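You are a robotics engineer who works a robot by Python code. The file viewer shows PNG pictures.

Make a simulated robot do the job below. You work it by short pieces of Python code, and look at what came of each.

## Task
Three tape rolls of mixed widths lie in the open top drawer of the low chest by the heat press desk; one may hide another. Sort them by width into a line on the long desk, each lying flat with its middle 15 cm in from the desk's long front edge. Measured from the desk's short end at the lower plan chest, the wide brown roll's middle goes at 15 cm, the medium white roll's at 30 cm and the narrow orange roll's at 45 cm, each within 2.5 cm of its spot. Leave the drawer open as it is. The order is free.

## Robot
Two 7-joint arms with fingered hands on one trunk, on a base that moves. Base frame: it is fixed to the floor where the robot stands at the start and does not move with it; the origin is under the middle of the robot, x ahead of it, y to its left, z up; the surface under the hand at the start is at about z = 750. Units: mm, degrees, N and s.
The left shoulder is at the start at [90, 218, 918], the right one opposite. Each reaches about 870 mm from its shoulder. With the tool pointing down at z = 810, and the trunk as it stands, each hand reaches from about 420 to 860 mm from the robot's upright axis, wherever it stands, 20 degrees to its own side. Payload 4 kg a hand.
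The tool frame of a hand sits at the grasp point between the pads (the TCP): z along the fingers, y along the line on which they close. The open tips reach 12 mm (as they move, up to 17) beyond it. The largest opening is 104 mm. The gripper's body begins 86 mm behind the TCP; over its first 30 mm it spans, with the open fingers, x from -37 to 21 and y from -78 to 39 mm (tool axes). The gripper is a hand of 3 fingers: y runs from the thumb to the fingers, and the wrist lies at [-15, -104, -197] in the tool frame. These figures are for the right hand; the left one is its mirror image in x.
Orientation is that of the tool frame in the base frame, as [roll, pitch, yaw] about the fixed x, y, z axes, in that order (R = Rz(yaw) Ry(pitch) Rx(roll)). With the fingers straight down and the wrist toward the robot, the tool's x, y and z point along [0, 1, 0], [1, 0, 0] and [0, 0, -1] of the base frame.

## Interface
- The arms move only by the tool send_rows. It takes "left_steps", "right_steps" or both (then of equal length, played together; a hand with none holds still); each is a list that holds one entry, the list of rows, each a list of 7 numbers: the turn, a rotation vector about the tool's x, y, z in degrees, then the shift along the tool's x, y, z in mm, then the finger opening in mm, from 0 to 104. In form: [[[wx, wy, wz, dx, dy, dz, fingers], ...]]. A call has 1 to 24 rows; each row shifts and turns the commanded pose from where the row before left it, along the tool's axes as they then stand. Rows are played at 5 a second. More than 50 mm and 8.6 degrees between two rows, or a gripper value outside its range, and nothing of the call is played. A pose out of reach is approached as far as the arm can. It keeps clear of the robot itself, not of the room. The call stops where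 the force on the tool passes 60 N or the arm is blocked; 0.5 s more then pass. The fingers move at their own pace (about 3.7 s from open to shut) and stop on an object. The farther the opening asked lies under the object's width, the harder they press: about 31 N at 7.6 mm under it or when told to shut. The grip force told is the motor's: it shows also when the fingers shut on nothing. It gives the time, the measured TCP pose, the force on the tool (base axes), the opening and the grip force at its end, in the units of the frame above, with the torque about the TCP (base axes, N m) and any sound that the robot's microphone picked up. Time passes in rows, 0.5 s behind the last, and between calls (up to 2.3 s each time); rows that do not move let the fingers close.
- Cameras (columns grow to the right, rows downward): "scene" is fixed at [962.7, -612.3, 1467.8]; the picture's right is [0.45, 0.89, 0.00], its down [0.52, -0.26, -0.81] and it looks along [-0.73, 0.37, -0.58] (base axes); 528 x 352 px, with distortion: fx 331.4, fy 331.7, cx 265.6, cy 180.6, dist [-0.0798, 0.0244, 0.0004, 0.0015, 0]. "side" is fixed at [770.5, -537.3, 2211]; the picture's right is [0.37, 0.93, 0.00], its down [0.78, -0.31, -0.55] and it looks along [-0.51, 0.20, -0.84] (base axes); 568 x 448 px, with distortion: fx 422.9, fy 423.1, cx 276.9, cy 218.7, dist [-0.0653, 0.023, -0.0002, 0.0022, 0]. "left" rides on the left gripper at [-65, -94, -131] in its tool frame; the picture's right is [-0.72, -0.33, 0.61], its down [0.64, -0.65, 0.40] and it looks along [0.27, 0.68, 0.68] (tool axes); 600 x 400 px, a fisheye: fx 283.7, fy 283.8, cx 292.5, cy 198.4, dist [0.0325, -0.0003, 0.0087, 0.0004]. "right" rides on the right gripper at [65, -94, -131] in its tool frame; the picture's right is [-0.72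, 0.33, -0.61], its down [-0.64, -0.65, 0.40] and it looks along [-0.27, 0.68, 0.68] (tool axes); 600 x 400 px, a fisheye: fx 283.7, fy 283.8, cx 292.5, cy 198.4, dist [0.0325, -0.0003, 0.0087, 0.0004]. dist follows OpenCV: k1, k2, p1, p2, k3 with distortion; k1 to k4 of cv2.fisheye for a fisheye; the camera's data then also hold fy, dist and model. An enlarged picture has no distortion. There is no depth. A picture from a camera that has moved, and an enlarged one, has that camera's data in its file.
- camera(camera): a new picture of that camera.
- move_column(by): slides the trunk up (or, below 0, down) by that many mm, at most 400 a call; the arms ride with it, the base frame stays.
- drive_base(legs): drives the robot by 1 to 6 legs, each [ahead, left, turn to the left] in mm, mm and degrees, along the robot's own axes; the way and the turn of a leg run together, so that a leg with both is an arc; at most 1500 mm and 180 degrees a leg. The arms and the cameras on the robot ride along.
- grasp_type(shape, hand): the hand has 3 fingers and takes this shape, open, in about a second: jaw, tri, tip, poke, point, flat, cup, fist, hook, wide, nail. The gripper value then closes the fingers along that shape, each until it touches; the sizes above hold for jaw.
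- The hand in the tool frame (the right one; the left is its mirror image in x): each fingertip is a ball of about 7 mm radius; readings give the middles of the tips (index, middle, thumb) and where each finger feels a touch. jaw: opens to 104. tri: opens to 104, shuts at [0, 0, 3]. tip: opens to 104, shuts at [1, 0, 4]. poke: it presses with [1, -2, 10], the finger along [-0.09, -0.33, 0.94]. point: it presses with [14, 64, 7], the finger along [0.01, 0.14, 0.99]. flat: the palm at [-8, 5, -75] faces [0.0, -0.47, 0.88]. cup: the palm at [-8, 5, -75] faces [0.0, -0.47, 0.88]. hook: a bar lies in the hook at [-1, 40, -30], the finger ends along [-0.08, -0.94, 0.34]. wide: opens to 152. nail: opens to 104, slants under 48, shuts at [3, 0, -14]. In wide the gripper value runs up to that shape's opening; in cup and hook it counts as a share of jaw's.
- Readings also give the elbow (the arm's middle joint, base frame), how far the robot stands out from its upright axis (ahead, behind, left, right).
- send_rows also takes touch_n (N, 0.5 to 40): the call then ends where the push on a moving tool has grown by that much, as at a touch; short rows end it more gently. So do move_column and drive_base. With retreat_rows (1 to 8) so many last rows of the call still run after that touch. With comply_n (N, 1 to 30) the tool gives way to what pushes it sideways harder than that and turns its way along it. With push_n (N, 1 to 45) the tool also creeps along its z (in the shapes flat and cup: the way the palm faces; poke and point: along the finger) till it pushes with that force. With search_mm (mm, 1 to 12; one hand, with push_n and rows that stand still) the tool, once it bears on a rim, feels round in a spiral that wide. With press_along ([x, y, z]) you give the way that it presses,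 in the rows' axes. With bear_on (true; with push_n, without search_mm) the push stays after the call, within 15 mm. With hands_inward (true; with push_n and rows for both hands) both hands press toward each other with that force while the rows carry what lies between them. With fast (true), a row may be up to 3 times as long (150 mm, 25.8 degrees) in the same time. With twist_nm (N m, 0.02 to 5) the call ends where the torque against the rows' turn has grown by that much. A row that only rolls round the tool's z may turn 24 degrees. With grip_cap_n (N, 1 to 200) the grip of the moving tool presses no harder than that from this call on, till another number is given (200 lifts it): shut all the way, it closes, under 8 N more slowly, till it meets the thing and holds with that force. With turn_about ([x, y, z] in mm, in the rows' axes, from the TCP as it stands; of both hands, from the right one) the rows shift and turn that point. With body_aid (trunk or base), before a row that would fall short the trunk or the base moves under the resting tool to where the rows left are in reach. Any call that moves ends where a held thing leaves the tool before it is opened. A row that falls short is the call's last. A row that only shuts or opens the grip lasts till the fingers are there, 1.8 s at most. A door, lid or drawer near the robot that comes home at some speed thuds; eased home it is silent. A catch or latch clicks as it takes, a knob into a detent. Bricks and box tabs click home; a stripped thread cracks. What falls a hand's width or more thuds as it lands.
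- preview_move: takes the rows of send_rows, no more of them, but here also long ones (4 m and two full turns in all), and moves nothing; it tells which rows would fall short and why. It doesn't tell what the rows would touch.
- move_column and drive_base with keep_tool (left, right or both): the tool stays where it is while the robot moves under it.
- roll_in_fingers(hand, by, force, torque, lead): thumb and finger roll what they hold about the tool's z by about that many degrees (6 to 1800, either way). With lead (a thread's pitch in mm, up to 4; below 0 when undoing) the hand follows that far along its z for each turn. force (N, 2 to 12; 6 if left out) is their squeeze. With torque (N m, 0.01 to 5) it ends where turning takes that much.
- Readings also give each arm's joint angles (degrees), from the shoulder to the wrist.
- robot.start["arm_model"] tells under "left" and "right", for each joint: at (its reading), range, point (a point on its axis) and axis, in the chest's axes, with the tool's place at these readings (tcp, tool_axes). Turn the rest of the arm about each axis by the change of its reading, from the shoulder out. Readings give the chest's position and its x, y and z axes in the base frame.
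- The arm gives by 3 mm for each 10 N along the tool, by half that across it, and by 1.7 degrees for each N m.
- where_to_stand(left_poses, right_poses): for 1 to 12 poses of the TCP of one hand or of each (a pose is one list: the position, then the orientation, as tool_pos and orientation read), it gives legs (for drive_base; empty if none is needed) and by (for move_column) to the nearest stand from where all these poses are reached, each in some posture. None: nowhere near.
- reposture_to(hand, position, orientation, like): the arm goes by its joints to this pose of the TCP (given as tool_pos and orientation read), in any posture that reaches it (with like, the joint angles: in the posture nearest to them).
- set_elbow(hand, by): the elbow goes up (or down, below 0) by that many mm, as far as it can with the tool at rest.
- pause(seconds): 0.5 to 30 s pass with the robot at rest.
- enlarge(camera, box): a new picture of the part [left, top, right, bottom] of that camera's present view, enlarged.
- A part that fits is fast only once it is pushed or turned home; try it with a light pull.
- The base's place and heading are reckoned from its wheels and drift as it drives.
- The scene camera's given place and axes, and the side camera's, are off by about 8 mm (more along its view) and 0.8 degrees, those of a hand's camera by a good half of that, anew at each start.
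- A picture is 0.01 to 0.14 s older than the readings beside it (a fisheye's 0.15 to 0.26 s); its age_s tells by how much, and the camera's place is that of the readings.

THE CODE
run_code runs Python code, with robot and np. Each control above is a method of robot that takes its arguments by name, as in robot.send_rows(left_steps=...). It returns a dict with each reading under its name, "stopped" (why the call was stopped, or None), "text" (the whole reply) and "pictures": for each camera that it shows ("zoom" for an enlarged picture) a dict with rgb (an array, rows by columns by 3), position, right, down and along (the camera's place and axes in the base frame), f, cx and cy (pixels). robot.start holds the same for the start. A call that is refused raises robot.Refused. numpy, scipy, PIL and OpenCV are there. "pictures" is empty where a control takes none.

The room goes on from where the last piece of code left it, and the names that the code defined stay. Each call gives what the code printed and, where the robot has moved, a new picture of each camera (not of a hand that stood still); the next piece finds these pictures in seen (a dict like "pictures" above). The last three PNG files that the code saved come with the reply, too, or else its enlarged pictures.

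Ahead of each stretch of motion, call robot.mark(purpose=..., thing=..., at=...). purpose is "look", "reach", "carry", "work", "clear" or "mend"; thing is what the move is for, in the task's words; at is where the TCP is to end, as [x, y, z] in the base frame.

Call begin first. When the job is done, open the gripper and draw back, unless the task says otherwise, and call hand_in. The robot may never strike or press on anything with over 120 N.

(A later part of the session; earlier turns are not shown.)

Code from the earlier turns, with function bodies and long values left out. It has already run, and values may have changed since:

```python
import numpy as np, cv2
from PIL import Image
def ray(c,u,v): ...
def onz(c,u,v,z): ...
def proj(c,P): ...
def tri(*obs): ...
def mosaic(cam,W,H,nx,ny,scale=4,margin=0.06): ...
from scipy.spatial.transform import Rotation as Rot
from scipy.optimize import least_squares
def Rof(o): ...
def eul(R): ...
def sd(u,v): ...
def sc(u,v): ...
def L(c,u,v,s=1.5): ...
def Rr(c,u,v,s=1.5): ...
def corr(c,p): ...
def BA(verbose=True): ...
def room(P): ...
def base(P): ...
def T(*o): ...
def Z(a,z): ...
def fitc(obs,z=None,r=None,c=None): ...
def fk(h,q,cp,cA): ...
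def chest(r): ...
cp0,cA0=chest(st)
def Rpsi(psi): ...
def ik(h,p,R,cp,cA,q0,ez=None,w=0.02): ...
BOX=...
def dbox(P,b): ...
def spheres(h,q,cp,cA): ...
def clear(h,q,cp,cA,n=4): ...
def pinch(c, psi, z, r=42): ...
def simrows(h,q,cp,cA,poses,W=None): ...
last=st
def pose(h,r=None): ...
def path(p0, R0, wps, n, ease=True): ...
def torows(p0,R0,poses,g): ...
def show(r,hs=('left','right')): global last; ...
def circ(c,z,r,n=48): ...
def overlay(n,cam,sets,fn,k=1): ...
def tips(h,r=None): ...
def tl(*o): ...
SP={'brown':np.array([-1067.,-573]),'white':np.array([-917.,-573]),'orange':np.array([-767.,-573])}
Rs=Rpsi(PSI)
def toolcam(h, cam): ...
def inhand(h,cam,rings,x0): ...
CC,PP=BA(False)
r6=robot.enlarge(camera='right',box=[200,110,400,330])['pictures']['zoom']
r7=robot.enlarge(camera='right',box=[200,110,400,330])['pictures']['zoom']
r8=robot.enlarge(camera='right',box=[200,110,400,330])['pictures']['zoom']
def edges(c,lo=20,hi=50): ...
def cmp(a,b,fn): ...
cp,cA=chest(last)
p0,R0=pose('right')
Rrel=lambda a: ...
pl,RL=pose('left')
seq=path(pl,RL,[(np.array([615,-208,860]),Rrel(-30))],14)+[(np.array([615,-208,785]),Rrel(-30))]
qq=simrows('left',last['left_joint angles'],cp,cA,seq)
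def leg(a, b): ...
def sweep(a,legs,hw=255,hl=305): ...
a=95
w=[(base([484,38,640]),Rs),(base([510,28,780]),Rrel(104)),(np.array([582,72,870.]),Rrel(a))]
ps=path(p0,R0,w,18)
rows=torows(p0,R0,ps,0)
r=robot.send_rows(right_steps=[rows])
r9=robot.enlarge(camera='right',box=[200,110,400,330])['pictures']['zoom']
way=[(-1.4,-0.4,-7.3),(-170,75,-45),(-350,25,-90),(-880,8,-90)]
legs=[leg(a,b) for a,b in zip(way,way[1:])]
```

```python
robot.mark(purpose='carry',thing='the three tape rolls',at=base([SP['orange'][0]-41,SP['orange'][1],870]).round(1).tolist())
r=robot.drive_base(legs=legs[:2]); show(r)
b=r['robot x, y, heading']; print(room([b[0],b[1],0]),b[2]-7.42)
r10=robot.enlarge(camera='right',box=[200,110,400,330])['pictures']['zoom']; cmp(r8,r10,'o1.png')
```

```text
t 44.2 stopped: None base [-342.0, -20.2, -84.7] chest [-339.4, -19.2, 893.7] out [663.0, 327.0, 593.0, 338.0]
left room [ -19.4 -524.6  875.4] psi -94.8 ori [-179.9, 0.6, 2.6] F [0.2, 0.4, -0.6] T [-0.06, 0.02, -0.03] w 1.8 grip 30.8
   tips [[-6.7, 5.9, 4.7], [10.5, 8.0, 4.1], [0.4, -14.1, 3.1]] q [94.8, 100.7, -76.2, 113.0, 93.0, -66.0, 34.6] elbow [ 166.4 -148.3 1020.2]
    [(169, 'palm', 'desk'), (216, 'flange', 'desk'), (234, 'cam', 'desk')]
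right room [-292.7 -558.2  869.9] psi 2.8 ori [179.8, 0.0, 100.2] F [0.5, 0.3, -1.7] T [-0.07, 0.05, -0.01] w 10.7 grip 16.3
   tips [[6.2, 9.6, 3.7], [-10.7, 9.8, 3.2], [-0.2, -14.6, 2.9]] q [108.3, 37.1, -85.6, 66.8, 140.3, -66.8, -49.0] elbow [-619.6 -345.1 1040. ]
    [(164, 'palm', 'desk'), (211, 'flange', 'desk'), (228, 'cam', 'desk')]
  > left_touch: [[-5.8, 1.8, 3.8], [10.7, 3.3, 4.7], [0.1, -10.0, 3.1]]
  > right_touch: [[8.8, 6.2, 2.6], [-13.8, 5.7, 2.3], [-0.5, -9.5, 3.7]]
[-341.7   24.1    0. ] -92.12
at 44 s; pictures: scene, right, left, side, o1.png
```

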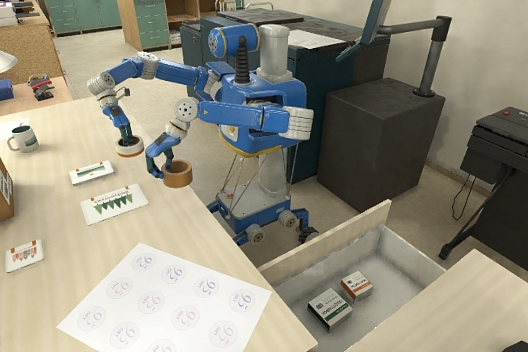

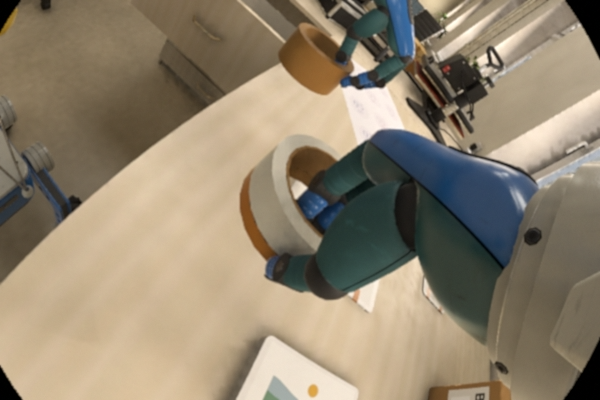

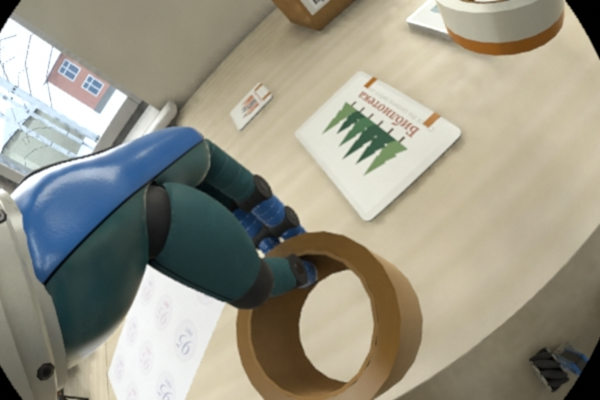

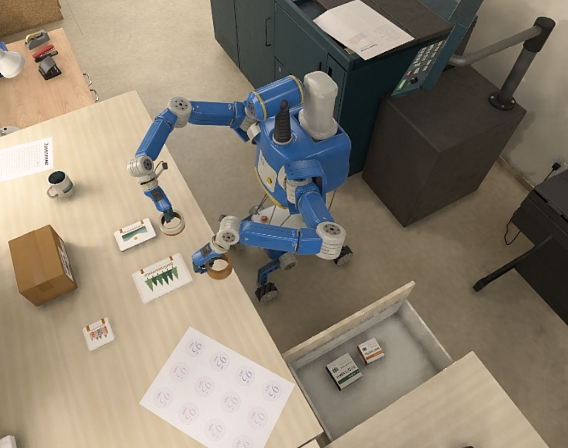

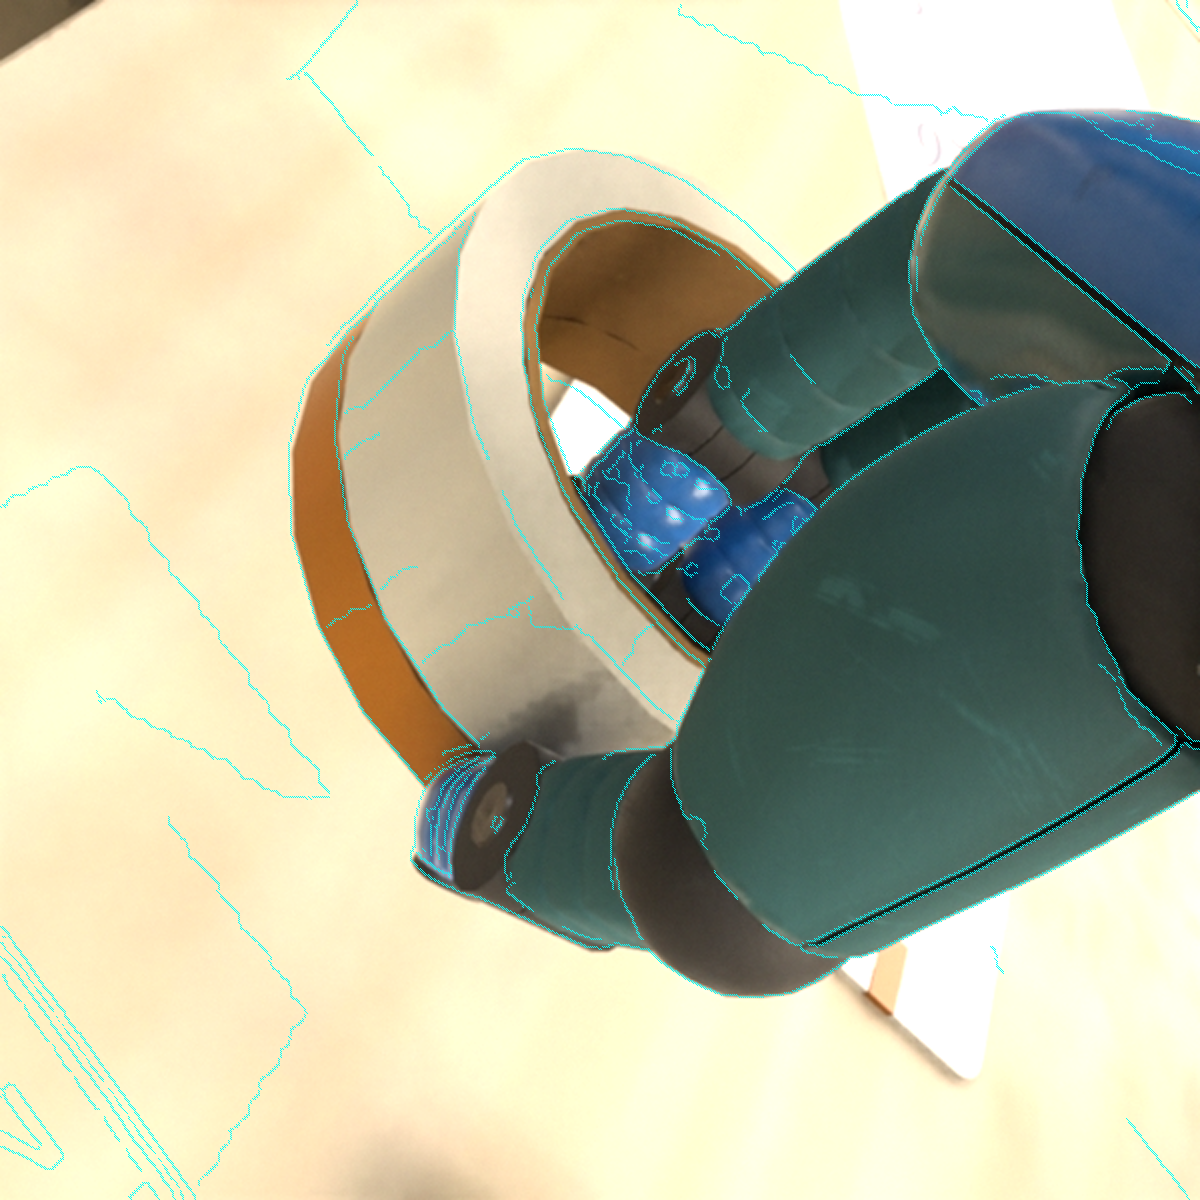

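```python
def drift_apply(D,P,vec=False):
    # reckoned -> true base frame; D=(dx,dy,dtheta,pivot)
    Rz=Rot.from_euler('z',D[2],degrees=True).as_matrix()
    return np.array(P)@Rz.T if vec else (np.array(P)-D[3])@Rz.T+D[3]+[D[0],D[1],0]
def drift_inv(D,P,vec=False):
    Rz=Rot.from_euler('z',D[2],degrees=True).as_matrix()
    return np.array(P)@Rz if vec else (np.array(P)-D[3]-[D[0],D[1],0])@Rz+D[3]
def dcam(n,c,D):
    d=corr(c,CC[n]); d['position']=drift_apply(D,d['position'])
    for k in('right','down','along'): d[k]=drift_apply(D,d[k],True)
    return d
cR,cL,cSd=seen['right'],seen['left'],seen['side']
piv=np.array([b[0],b[1],0]); cp,cA=chest(last)
btn_c=cA0.T@(PP['btn']-cp0)
def res(x):
    D=(*x,piv); o=[]
    a,l=dcam('right',cR,D),dcam('left',cL,D)
    for u,v in [(0,283),(82,203),(150,148),(210,106)]: o.append(room(onz(a,u,v,750))[1]+424)
    for u,v in [(394,399),(480,337),(550,262),(599,200)]: o.append(room(onz(l,u,v,750))[1]+424)
    o+=list(onz(a,313,391,PP['dot'][2])[:2]-PP['dot'][:2])
    o+=list(onz(l,186,347,750)[:2]-PP['c1'][:2])
    P=drift_apply(D,cp+cA@btn_c); o+=list(onz(corr(cSd,CC['side']),269,180,P[2])[:2]-P[:2])
    return np.array(o)
s=least_squares(res,[0,0,0]); print(s.x,s.fun)
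now=room(piv+[s.x[0],s.x[1],0]); hd=b[2]+s.x[2]-7.42; print(now,hd)
lg=leg((now[0],now[1],hd),(-880,2,-90)); print(lg); print(sweep((now[0],now[1],hd),[lg],hl=327)[3::9].round())
```

```text
[-4.1  3.1 -2.9] [ 13.8   7.   -0.   -8.3 -16.7 -13.6 -14.6 -12.4 -45.    0.8  39.6  38.1
   0.4  -5.6]
[-345.4   27.7    0. ] -95.05511160406728
[49.3, -533.1, 5.06]
[[-399.   27.  -95.  104.   64. -119.]
 [-519.   25.  -93.  106.   71. -245.]
 [-640.   19.  -92.  106.   81. -372.]
 [-760.   12.  -91.  103.   93. -498.]
 [-880.    2.  -90.   98.  108. -625.]]
at 44 s; pictures: none, as the robot has not moved
```

```python
cR=robot.camera(camera='right')['pictures']['right']; cL=robot.camera(camera='left')['pictures']['left']
edge=base([[x,-424,750] for x in range(-1218,630,25)])
dp=np.array([PP[k] for k in('shA','shB','shC','c1','c2','c3','c4','dot','dnear')])
overlay('right',cR,[(edge,(255,0,0)),(dp,(0,0,255))],'o1.png',2)
overlay('left',cL,[(edge,(255,0,0)),(dp,(0,0,255))],'o2.png',2)
s9=robot.enlarge(camera='side',box=[120,60,380,310])['pictures']['zoom']
overlay('side',s9,[(edge,(255,0,0)),(np.r_[tips('left'),tips('right'),[cp+cA@btn_c],[cL['position']],[cR['position']]],(0,255,0))],'o3.png',2)
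```

```text
at 44 s; pictures: o1.png, o2.png, o3.png
```

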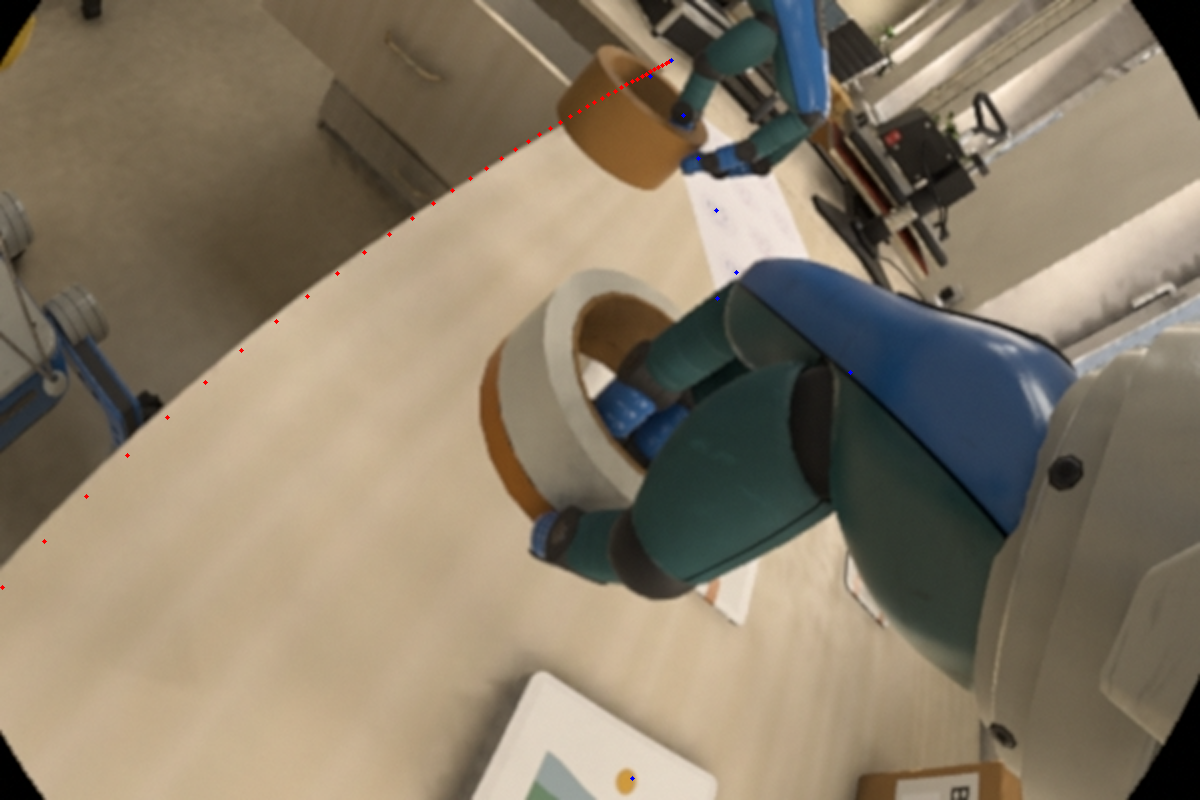

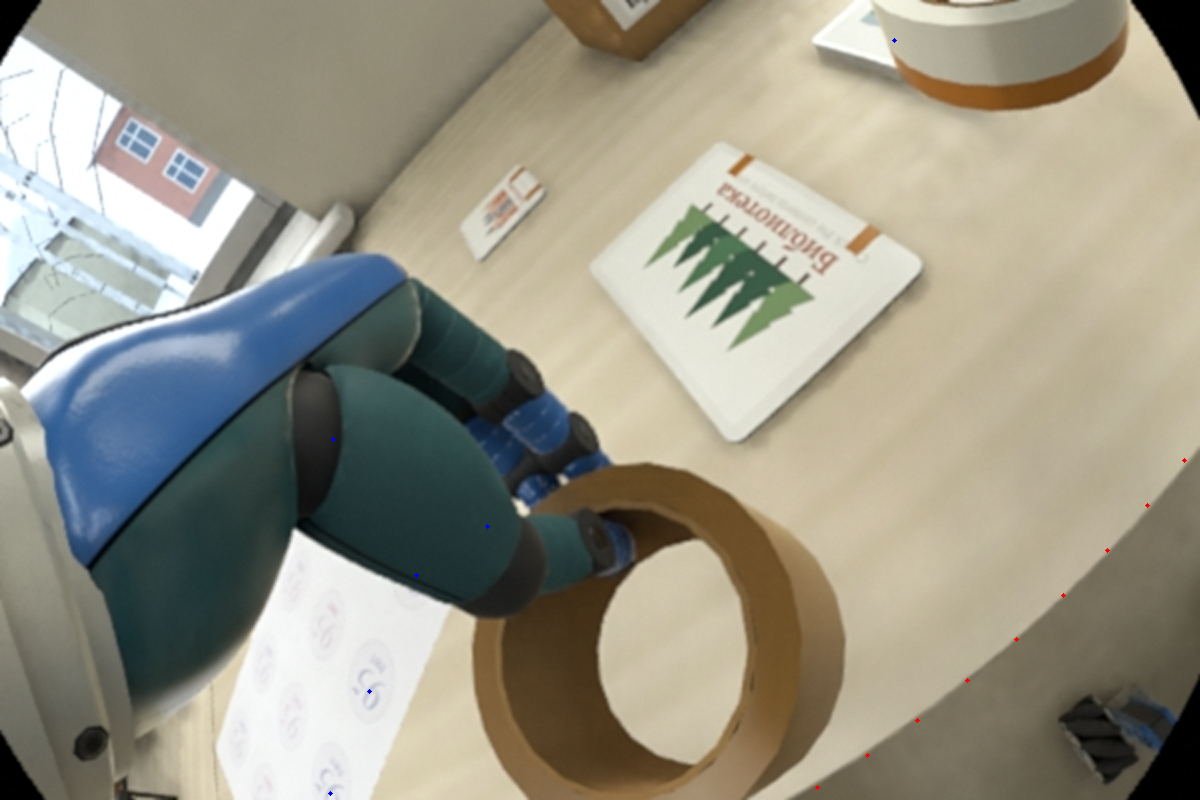

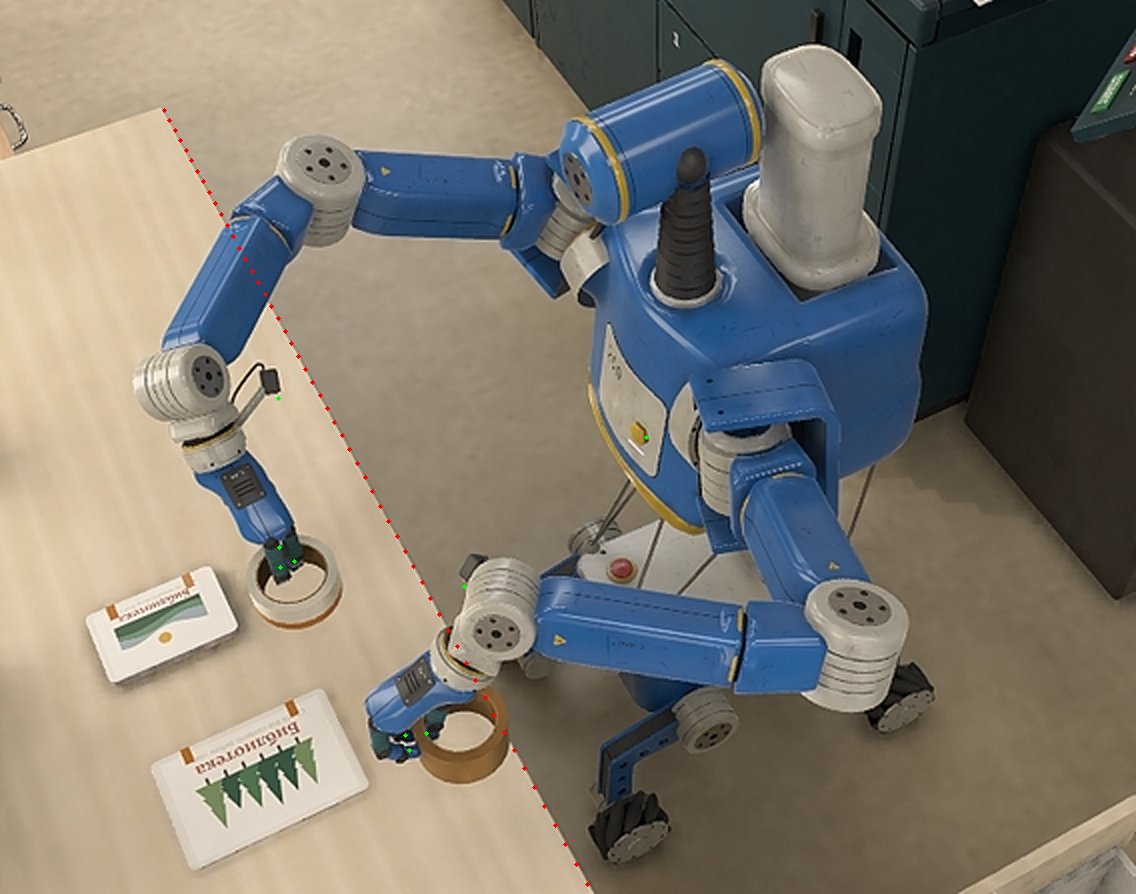

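```python
def res(x):
    D=(*x,piv); o=[]
    a,l=dcam('right',cR,D),dcam('left',cL,D)
    for u,v in [(0,283),(82,203),(150,145),(210,105)]: o.append(room(onz(a,u,v,750))[1]+424)
    for u,v in [(394,399),(480,337),(550,278),(599,227)]: o.append(room(onz(l,u,v,750))[1]+424)
    o+=list(onz(a,313,391,PP['dot'][2])[:2]-PP['dot'][:2])
    o+=list((onz(l,186,341,750)[:2]-PP['c2'][:2])/2)
    P=drift_apply(D,cp+cA@btn_c); o+=list(onz(corr(s9,CC['side']),318,216.5,P[2])[:2]-P[:2])
    return np.array(o)
s=least_squares(res,[0,0,0]); print(s.x,s.fun)
now=room(piv+[s.x[0],s.x[1],0]); hd=b[2]+s.x[2]-7.42; print(now,hd)
print('wheel hubs',Z(('side',s9,319,421),62),Z(('side',s9,453,355),62))
lg=leg((now[0],now[1],hd),(-880,-5,-90)); print(lg); sw=sweep((now[0],now[1],hd),[lg],hl=327); print(sw[3::9].round())
if np.abs(s.fun).max()<10 and sw[:,3:5].min()>60:
    r=robot.drive_base(legs=[lg]); show(r)
    b=r['robot x, y, heading']; print(room([b[0],b[1],0]),b[2]-7.42)
```

```text
[-11.8  -7.1   1.3] [-0.9 -0.5  2.   0.5  0.4 -3.  -0.9  1.2  0.7 -2.5 -2.8  1.6 -0.5 -2.9]
[-354.4   18.7    0. ] -90.84063425178282
wheel hubs [-119.4 -227.1   62. ] [-111.5  265.    62. ]
[27.5, -525.4, 0.84]
[[-407.   17.  -91.  109.   90. -148.]
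 [-525.   12.  -91.  105.   96. -267.]
 [-643.    7.  -90.  101.  102. -386.]
 [-762.    1.  -90.   96.  108. -506.]
 [-880.   -5.  -90.   91.  115. -625.]]
t 47.4 stopped: None base [-858.1, -90.3, -85.1] chest [-857.1, -93.5, 894.6] out [663.0, 330.0, 593.0, 338.0]
left room [-541.6 -531.3  875.6] psi -94.8 ori [-179.9, 0.6, 2.6] F [0.1, 0.2, -0.7] T [-0.06, 0.01, 0.05] w 1.1 grip 31.2
   tips [[-5.4, 5.7, 3.7], [10.5, 8.0, 4.1], [-0.8, -14.2, 2.9]] q [94.8, 100.7, -76.2, 113.0, 93.0, -66.0, 34.6] elbow [-353.9 -154.6 1020.4]
    [(170, 'palm', 'desk'), (217, 'flange', 'desk'), (235, 'cam', 'desk')]
right room [-816.9 -566.   869.2] psi 2.8 ori [179.8, 0.0, 100.2] F [0.1, -0.1, -1.2] T [-0.01, 0.05, -0.01] w 10.7 grip 15.8
   tips [[6.2, 9.6, 3.7], [-10.7, 9.8, 3.2], [-0.2, -14.6, 2.9]] q [108.3, 37.1, -85.6, 66.8, 140.3, -66.8, -49.0] elbow [-1142.6  -351.3  1042.5]
    [(165, 'palm', 'desk'), (212, 'flange', 'desk'), (229, 'cam', 'desk')]
  > left_touch: [[-5.2, 2.8, 3.9], [10.2, 1.5, 3.2], [-1.2, -9.0, 3.0]]
  > right_touch: [[7.5, 5.9, 3.1], [-13.6, 6.0, 3.2], [0.5, -9.4, 3.6]]
[-862.6   21.3    0. ] -92.52
at 47 s; pictures: scene, right, left, side
```

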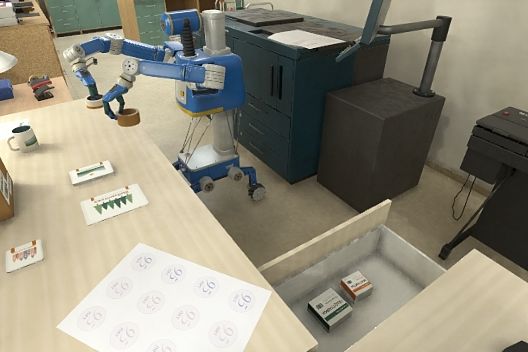

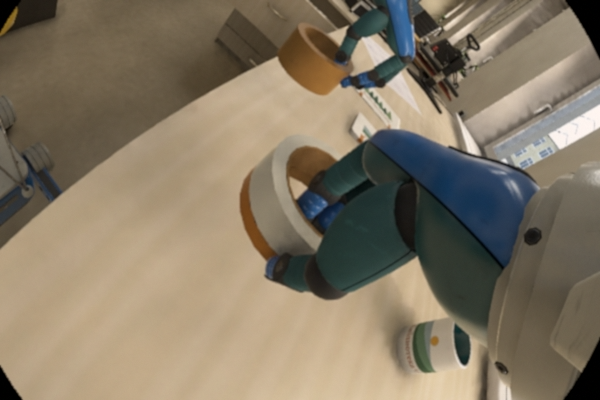

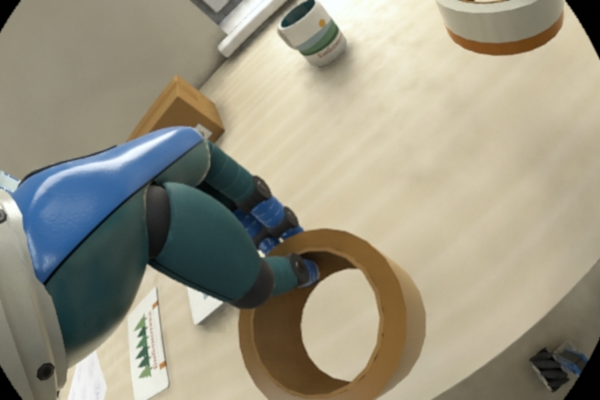

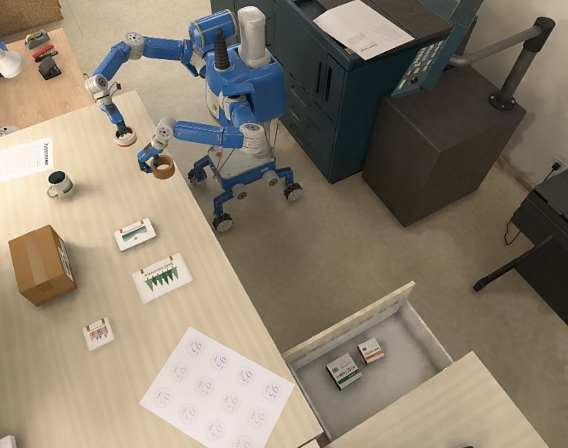

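```python
cR=robot.camera(camera='right')['pictures']['right']; cL=robot.camera(camera='left')['pictures']['left']
r11=robot.enlarge(camera='right',box=[200,110,400,330])['pictures']['zoom']
s10=robot.enlarge(camera='side',box=[95,85,190,185])['pictures']['zoom']
s11=robot.enlarge(camera='scene',box=[70,75,160,135])['pictures']['zoom']
l11=robot.enlarge(camera='left',box=[425,0,575,70])['pictures']['zoom']
endedge=base([[-1219,y,750] for y in range(-424,-1200,-25)])
overlay('side',s10,[(edge,(255,0,0)),(endedge,(255,0,0)),(np.r_[tips('left'),tips('right')],(0,255,0))],'o1.png',2)
overlay('scene',s11,[(edge,(255,0,0)),(endedge,(255,0,0)),(np.r_[tips('left'),tips('right')],(0,255,0))],'o2.png',2)
overlay('left',l11,[(tips('right'),(0,255,0))],'o3.png',1)
```

```text
at 47 s; pictures: o1.png, o2.png, o3.png
```

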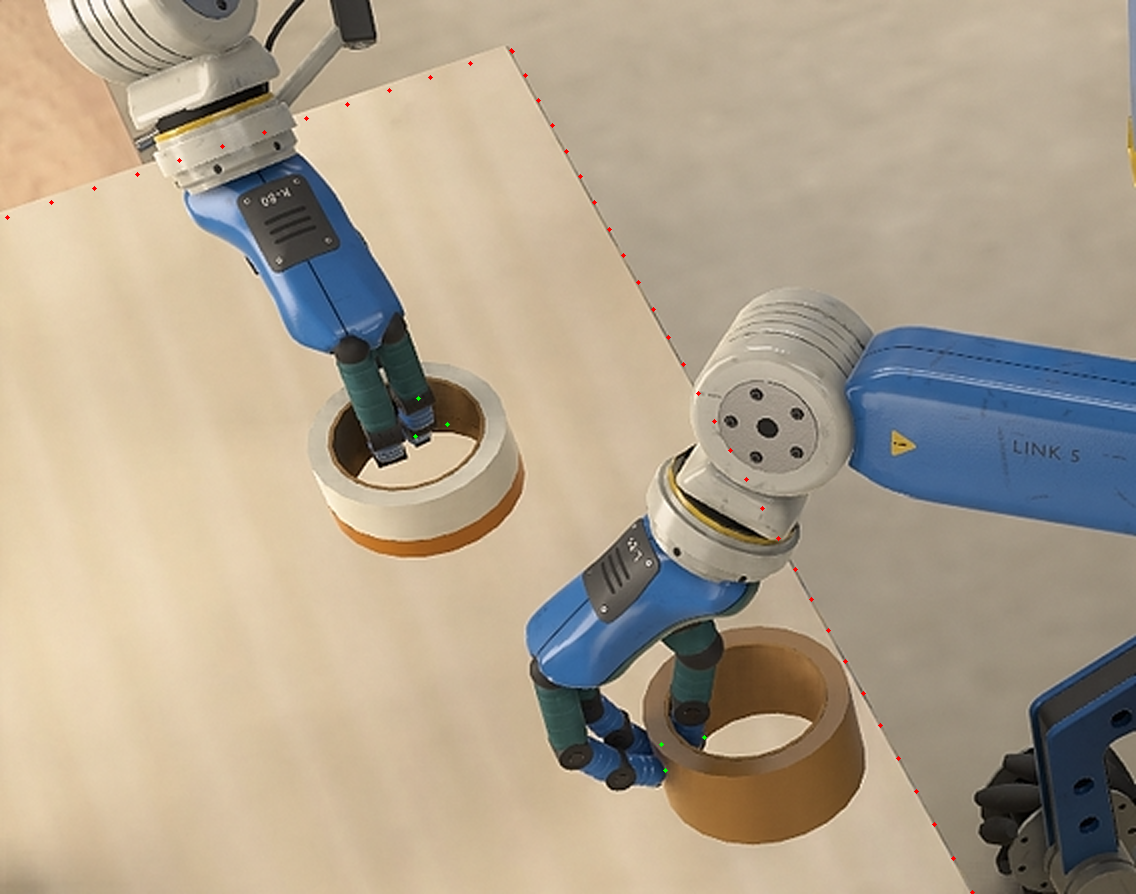

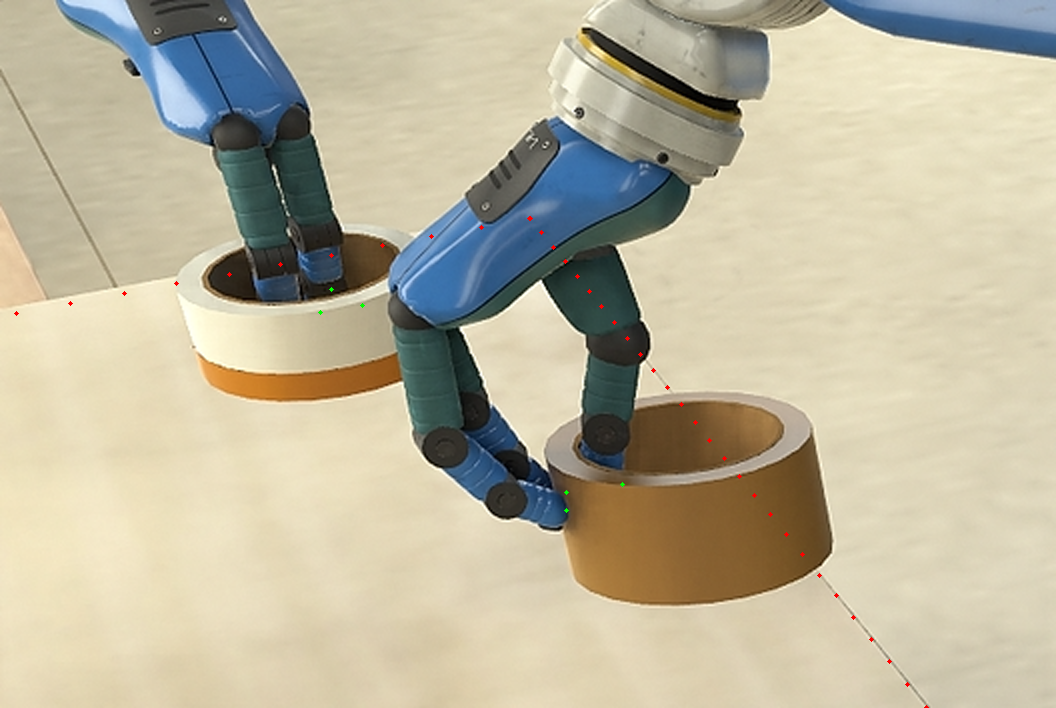

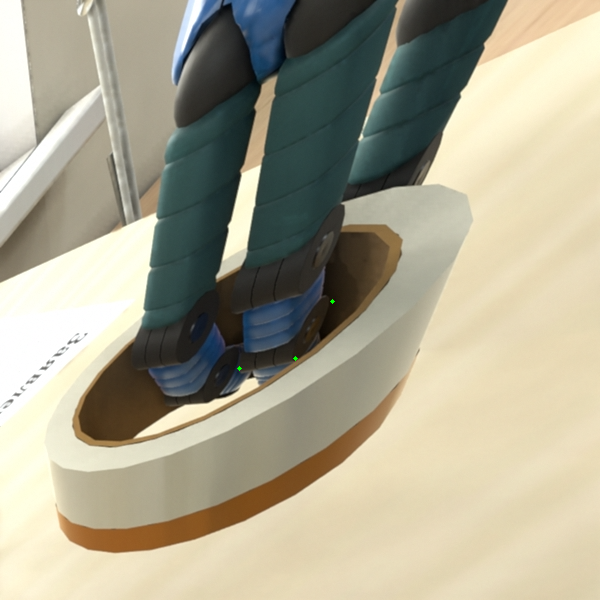

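```python
h2=lambda L_:[(u/2-.25,v/2-.25) for u,v in L_]
Cw,nw,e=inhand('right',r11,[(0,48,h2([(572,148),(520,160),(475,200),(458,260),(458,345),(490,455),(540,565),(600,640),(670,715),(625,155),(690,185),(790,268)])),
  (25,48,h2([(345,345),(337,430),(348,520),(385,620),(430,690),(478,740)])),(37,48,h2([(303,380),(289,450),(292,530),(320,620),(365,710),(420,778)]))],[0,44,-22,0,0])
print('stack in hand',Cw,np.degrees(nw[:2]),e,'bottom centre',Cw+37*nw)
pr,RR=pose('right'); pl,RL=pose('left')
def ring_res(c,C,n,rings):
    o=[]
    for depth,rad,pts_ in rings:
        Q=C+n*depth
        for u,v in pts_:
            a,d=ray(c,u,v); P=a+d*((Q-a)@n)/(d@n); o.append((np.linalg.norm(P-Q)-rad)*max(abs(d@n),.3))
    return o
ws=[(0,48,h2([(440,363),(485,380),(507,420),(495,462),(455,494),(395,506),(340,494),(310,458),(315,415)])),(37,48,h2([(345,535),(400,556),(460,548),(505,518),(524,478)]))]
wc=[(0,48,h2([(177,280),(195,302),(260,314),(340,308),(215,246),(370,225)])),(37,48,h2([(215,387),(290,401),(370,390)]))]
bs=[(0,48,h2([(765,627),(820,641),(850,685),(840,730),(795,766),(735,777),(675,760),(644,715),(655,675)])),(48,48,h2([(690,822),(750,843),(815,830),(855,792)]))]
bc=[(0,48,h2([(546,455),(570,478),(650,487),(740,473),(800,445),(810,420),(770,398),(690,393)])),(48,48,h2([(590,592),(680,605),(770,590),(825,560)]))]
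Wr=pr+RR@Cw; Wn=RR@nw; Cb=np.array([3,-44.5,-14]); Br=pl+RL@Cb; Bn=RL[:,2]
cs_,cc_=corr(s10,CC['side']),corr(s11,CC['scene'])
for nm,Q,n,a_,b_ in(('white',Wr,Wn,ws,wc),('brown',Br,Bn,bs,bc)):
    s=least_squares(lambda x:ring_res(cs_,x,n,a_)+ring_res(cc_,x,n,b_),Q)
    s1=least_squares(lambda x:ring_res(cs_,np.r_[x,Q[2]],n,a_),Q[:2]); s2_=least_squares(lambda x:ring_res(cc_,np.r_[x,Q[2]],n,b_),Q[:2])
    print(nm,'reckoned',room(Q),'both',room(s.x),'side',room([*s1.x,Q[2]]),'scene',room([*s2_.x,Q[2]]))
print('side edges',[Z(('side',s10,u,v),750)[:2] for u,v in h2([(506,46),(0,211),(150,163),(310,110),(690,378),(795,568),(972,892)])])
print('scene edges',[Z(('scene',s11,u,v),750)[:2] for u,v in h2([(0,307),(170,277),(655,370),(925,705)])])
print('left end edge (reckoned)',[Z(L(l11,u,v),750)[:2] for u,v in [(480,65),(600,10),(0,283),(140,220)]])
print('left front',[Z(L(cL,u,v),750)[:2] for u,v in [(410,399),(500,340),(599,258)]],'right front',[Z(Rr(cR,u,v),750)[:2] for u,v in [(0,248),(60,195),(150,128),(220,85)]])
l12=robot.enlarge(camera='left',box=[420,0,470,40])['pictures']['zoom']
l13=robot.enlarge(camera='left',box=[400,240,600,400])['pictures']['zoom']
r12=robot.enlarge(camera='right',box=[0,60,240,270])['pictures']['zoom']
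```

```text
stack in hand [ -2.   42.5 -23.5] [ 0.7 -4.9] 0.32566565018048554 bottom centre [-1.5 39.4 13.4]
white reckoned [-774.4 -565.9  892.8] both [-775.6 -580.5  897.4] side [-780.4 -580.4  892.8] scene [-788.5 -579.   892.8]
brown reckoned [-534.8 -487.2  889.6] both [-539.9 -492.7  886.6] side [-537.  -492.9  889.6] scene [-533.2 -494.5  889.6]
side edges [array([-1223.6,  -425.6]), array([-1225.6,  -726.6]), array([-1224.2,  -639.8]), array([-1224.3,  -544.8]), array([-905.8, -424.3]), array([-743.1, -423.7]), array([-493. , -423.8])]
scene edges [array([-1232.9,  -679.5]), array([-1230.8,  -600.2]), array([-968.5, -423. ]), array([-545.3, -423.8])]
left end edge (reckoned) [array([-1228.9,  -746.4]), array([-1228.1,  -700.7]), array([-1242.4, -1216.4]), array([-1234.7,  -989.6])]
left front [array([-515.7, -427.3]), array([-601.9, -423.6]), array([-703.2, -413.1])] right front [array([-918.1, -405.6]), array([-849.3, -407.9]), array([-726.6, -411.2]), array([-584.5, -414.4])]
at 47 s; pictures: 141_zoom.png, 142_zoom.png, 143_zoom.png
```

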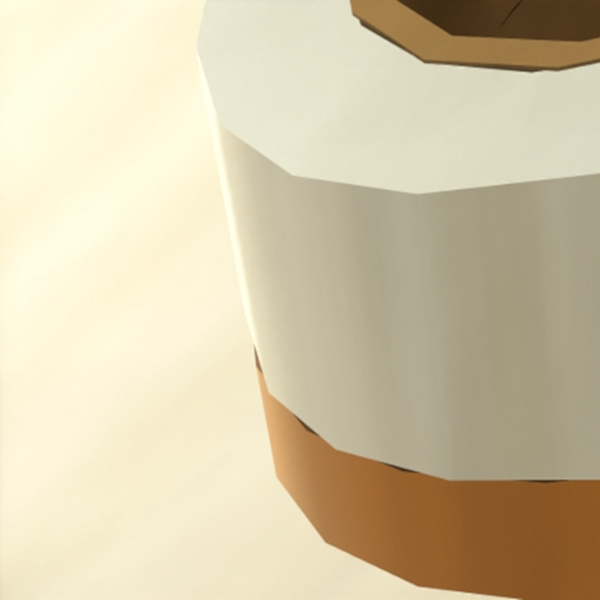

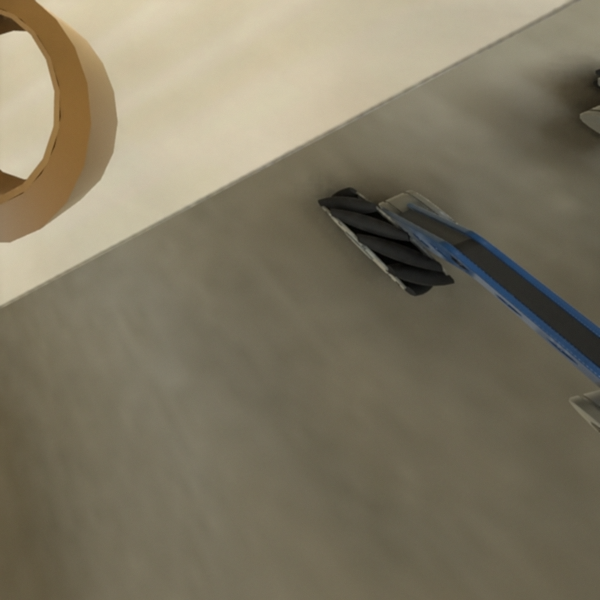

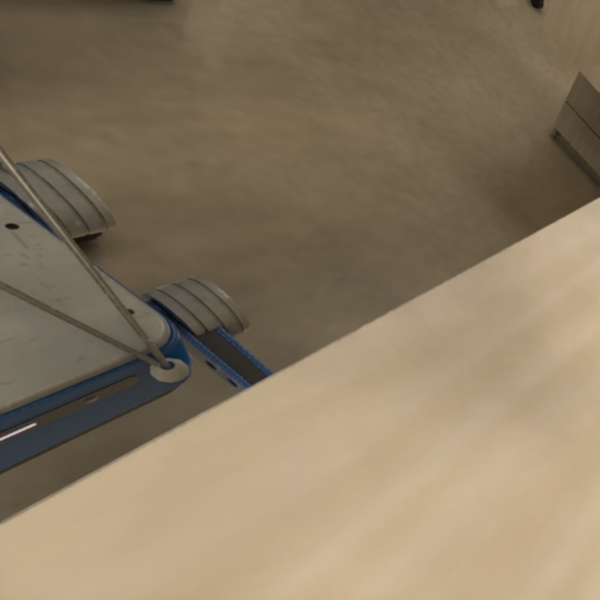

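```python
print([Z(L(l13,u,v),750)[:2] for u,v in [(0,305),(200,199),(400,91),(570,0)]],[Z(Rr(r12,u,v),750)[:2] for u,v in [(0,523),(250,388),(599,198)]])
TG={'orange':np.array([-768.3,-560.0]),'white':np.array([-918.3,-556.1]),'brown':np.array([-1068.2,-552.3])}
Rp=Rpsi(2.8)
tO=base([*TG['orange'],762])-Rp@np.array([-1.5,40.3,0])
robot.mark(purpose='carry',thing='narrow orange roll',at=tO.round(1).tolist())
p0,R0=pose('right')
ps=path(p0,R0,[(tO+[0,0,18],Rp)],6)
r=robot.send_rows(right_steps=[torows(p0,R0,ps,0)]); show(r,['right'])
if not r['stopped']:
    ps2=[(tO+[0,0,z],Rp) for z in (13,9,6,4,2.5,1.5,.5,-.5,-1.5,-2.5,-3.5,-4.5,-5.5)]
    r=robot.send_rows(right_steps=[torows(*ps[-1],ps2,0)],touch_n=3); show(r,['right'])
r13=robot.enlarge(camera='right',box=[200,110,400,330])['pictures']['zoom']; cmp(r6,r13,'o1.png')
```

```text
[array([-419.4, -421.3]), array([-567. , -416.7]), array([-673.1, -413.9]), array([-741.9, -412. ])] [array([-933.3, -405.9]), array([-857.1, -408.4]), array([-523.3, -418.2])]
t 49.8 stopped: None base [-858.1, -90.2, -85.1] chest [-855.7, -93.4, 894.1] out [656.0, 330.0, 593.0, 349.0]
right room [-808.2 -558.3  780.2] psi 2.8 ori [179.8, 0.0, 100.2] F [0.0, -0.4, -0.7] T [-0.03, 0.06, 0.02] w 10.7 grip 16.1
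   tips [[6.2, 9.6, 3.7], [-10.7, 9.8, 3.2], [-0.2, -14.6, 2.9]] q [101.4, 36.8, -87.9, 74.5, 135.6, -56.8, -48.7] elbow [-1152.4  -363.4  1001.5]
    [(75, 'palm', 'desk'), (122, 'flange', 'desk'), (139, 'cam', 'desk')]
  > left_touch: [[-5.6, 3.7, 3.7], [9.1, 1.7, 3.4], [-0.3, -10.2, 2.7]]
  > right_touch: [[8.5, 6.2, 2.7], [-13.6, 5.9, 2.3], [0.4, -9.8, 3.0]]
  > right joints allow a turn about the tool's z of: [80.0, -50.0]
t 52.5 stopped: stopped in row 11 (right hand): the force on the tool changed by as much as was asked; the commanded pose now lies on the row's line, as far along as the tool got base [-858.1, -90.2, -85.1] chest [-856.9, -93.3, 892.8] out [658.0, 330.0, 593.0, 349.0]
right room [-808.7 -559.5  762.6] psi 2.7 ori [179.7, 0.0, 100.1] F [0.5, -0.1, -0.9] T [0.0, 0.01, -0.03] w 10.7 grip 15.9
   tips [[6.2, 9.6, 3.7], [-10.7, 9.8, 3.2], [-0.4, -15.1, 3.8]] q [100.3, 36.3, -89.1, 74.5, 135.6, -55.1, -49.8] elbow [-1155.5  -362.5   995.1]
    [(56, 'palm', 'desk'), (103, 'flange', 'desk'), (120, 'cam', 'desk')]
  > left_touch: [[-6.3, 1.9, 3.8], [8.9, 2.9, 3.8], [0.1, -9.7, 2.9]]
  > right_touch: [[8.0, 5.6, 3.3], [-12.9, 5.3, 3.4], [-0.4, -10.1, 3.0]]
  > right joints allow a turn about the tool's z of: [80.0, -50.0]
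  > stopped in row 11 (right hand): the force on the tool changed by as much as was asked; the commanded pose now lies on the row's line, as far along as the tool got
at 53 s; pictures: scene, right, side, o1.png
```

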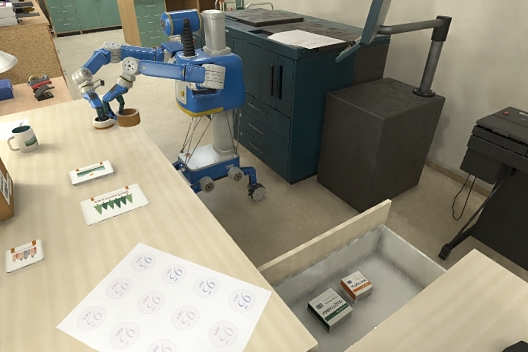

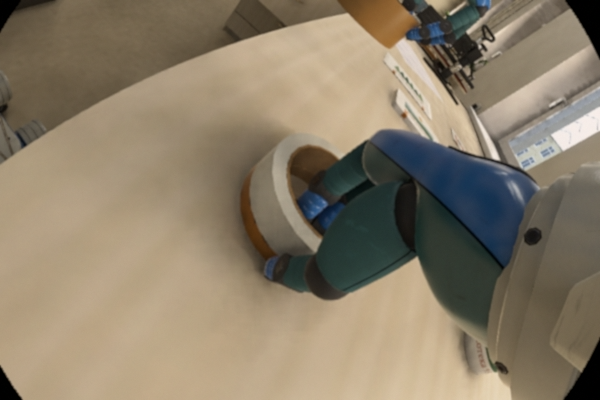

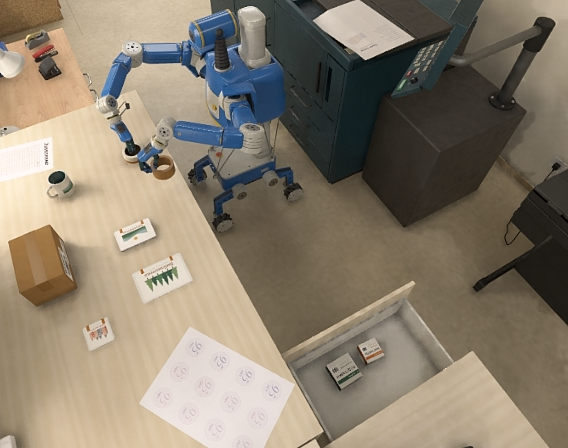

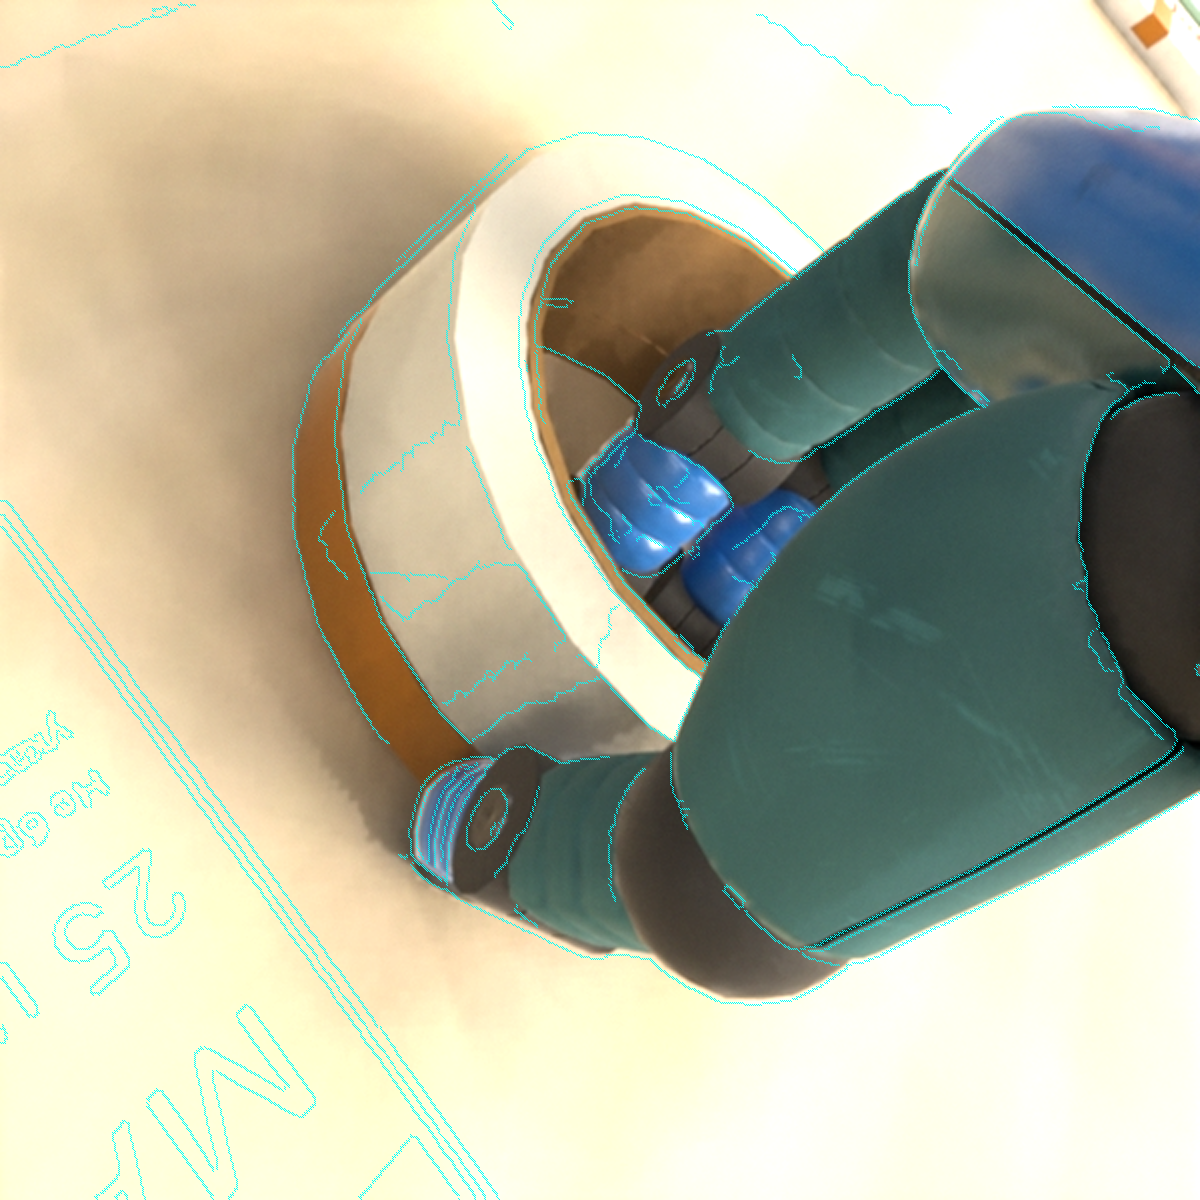

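```python
TT={'orange':np.array([-774.5,-574.3]),'white':np.array([-924.5,-574.5]),'brown':np.array([-1074.5,-574.8])}
s12=robot.enlarge(camera='side',box=[105,130,160,175])['pictures']['zoom']
overlay('side',s12,[(circ(TT['orange'],787,48),(255,0,0)),(circ(TT['orange'],750,48),(0,0,255))],'o1.png',2)
```

```text
at 53 s; pictures: o1.png
```

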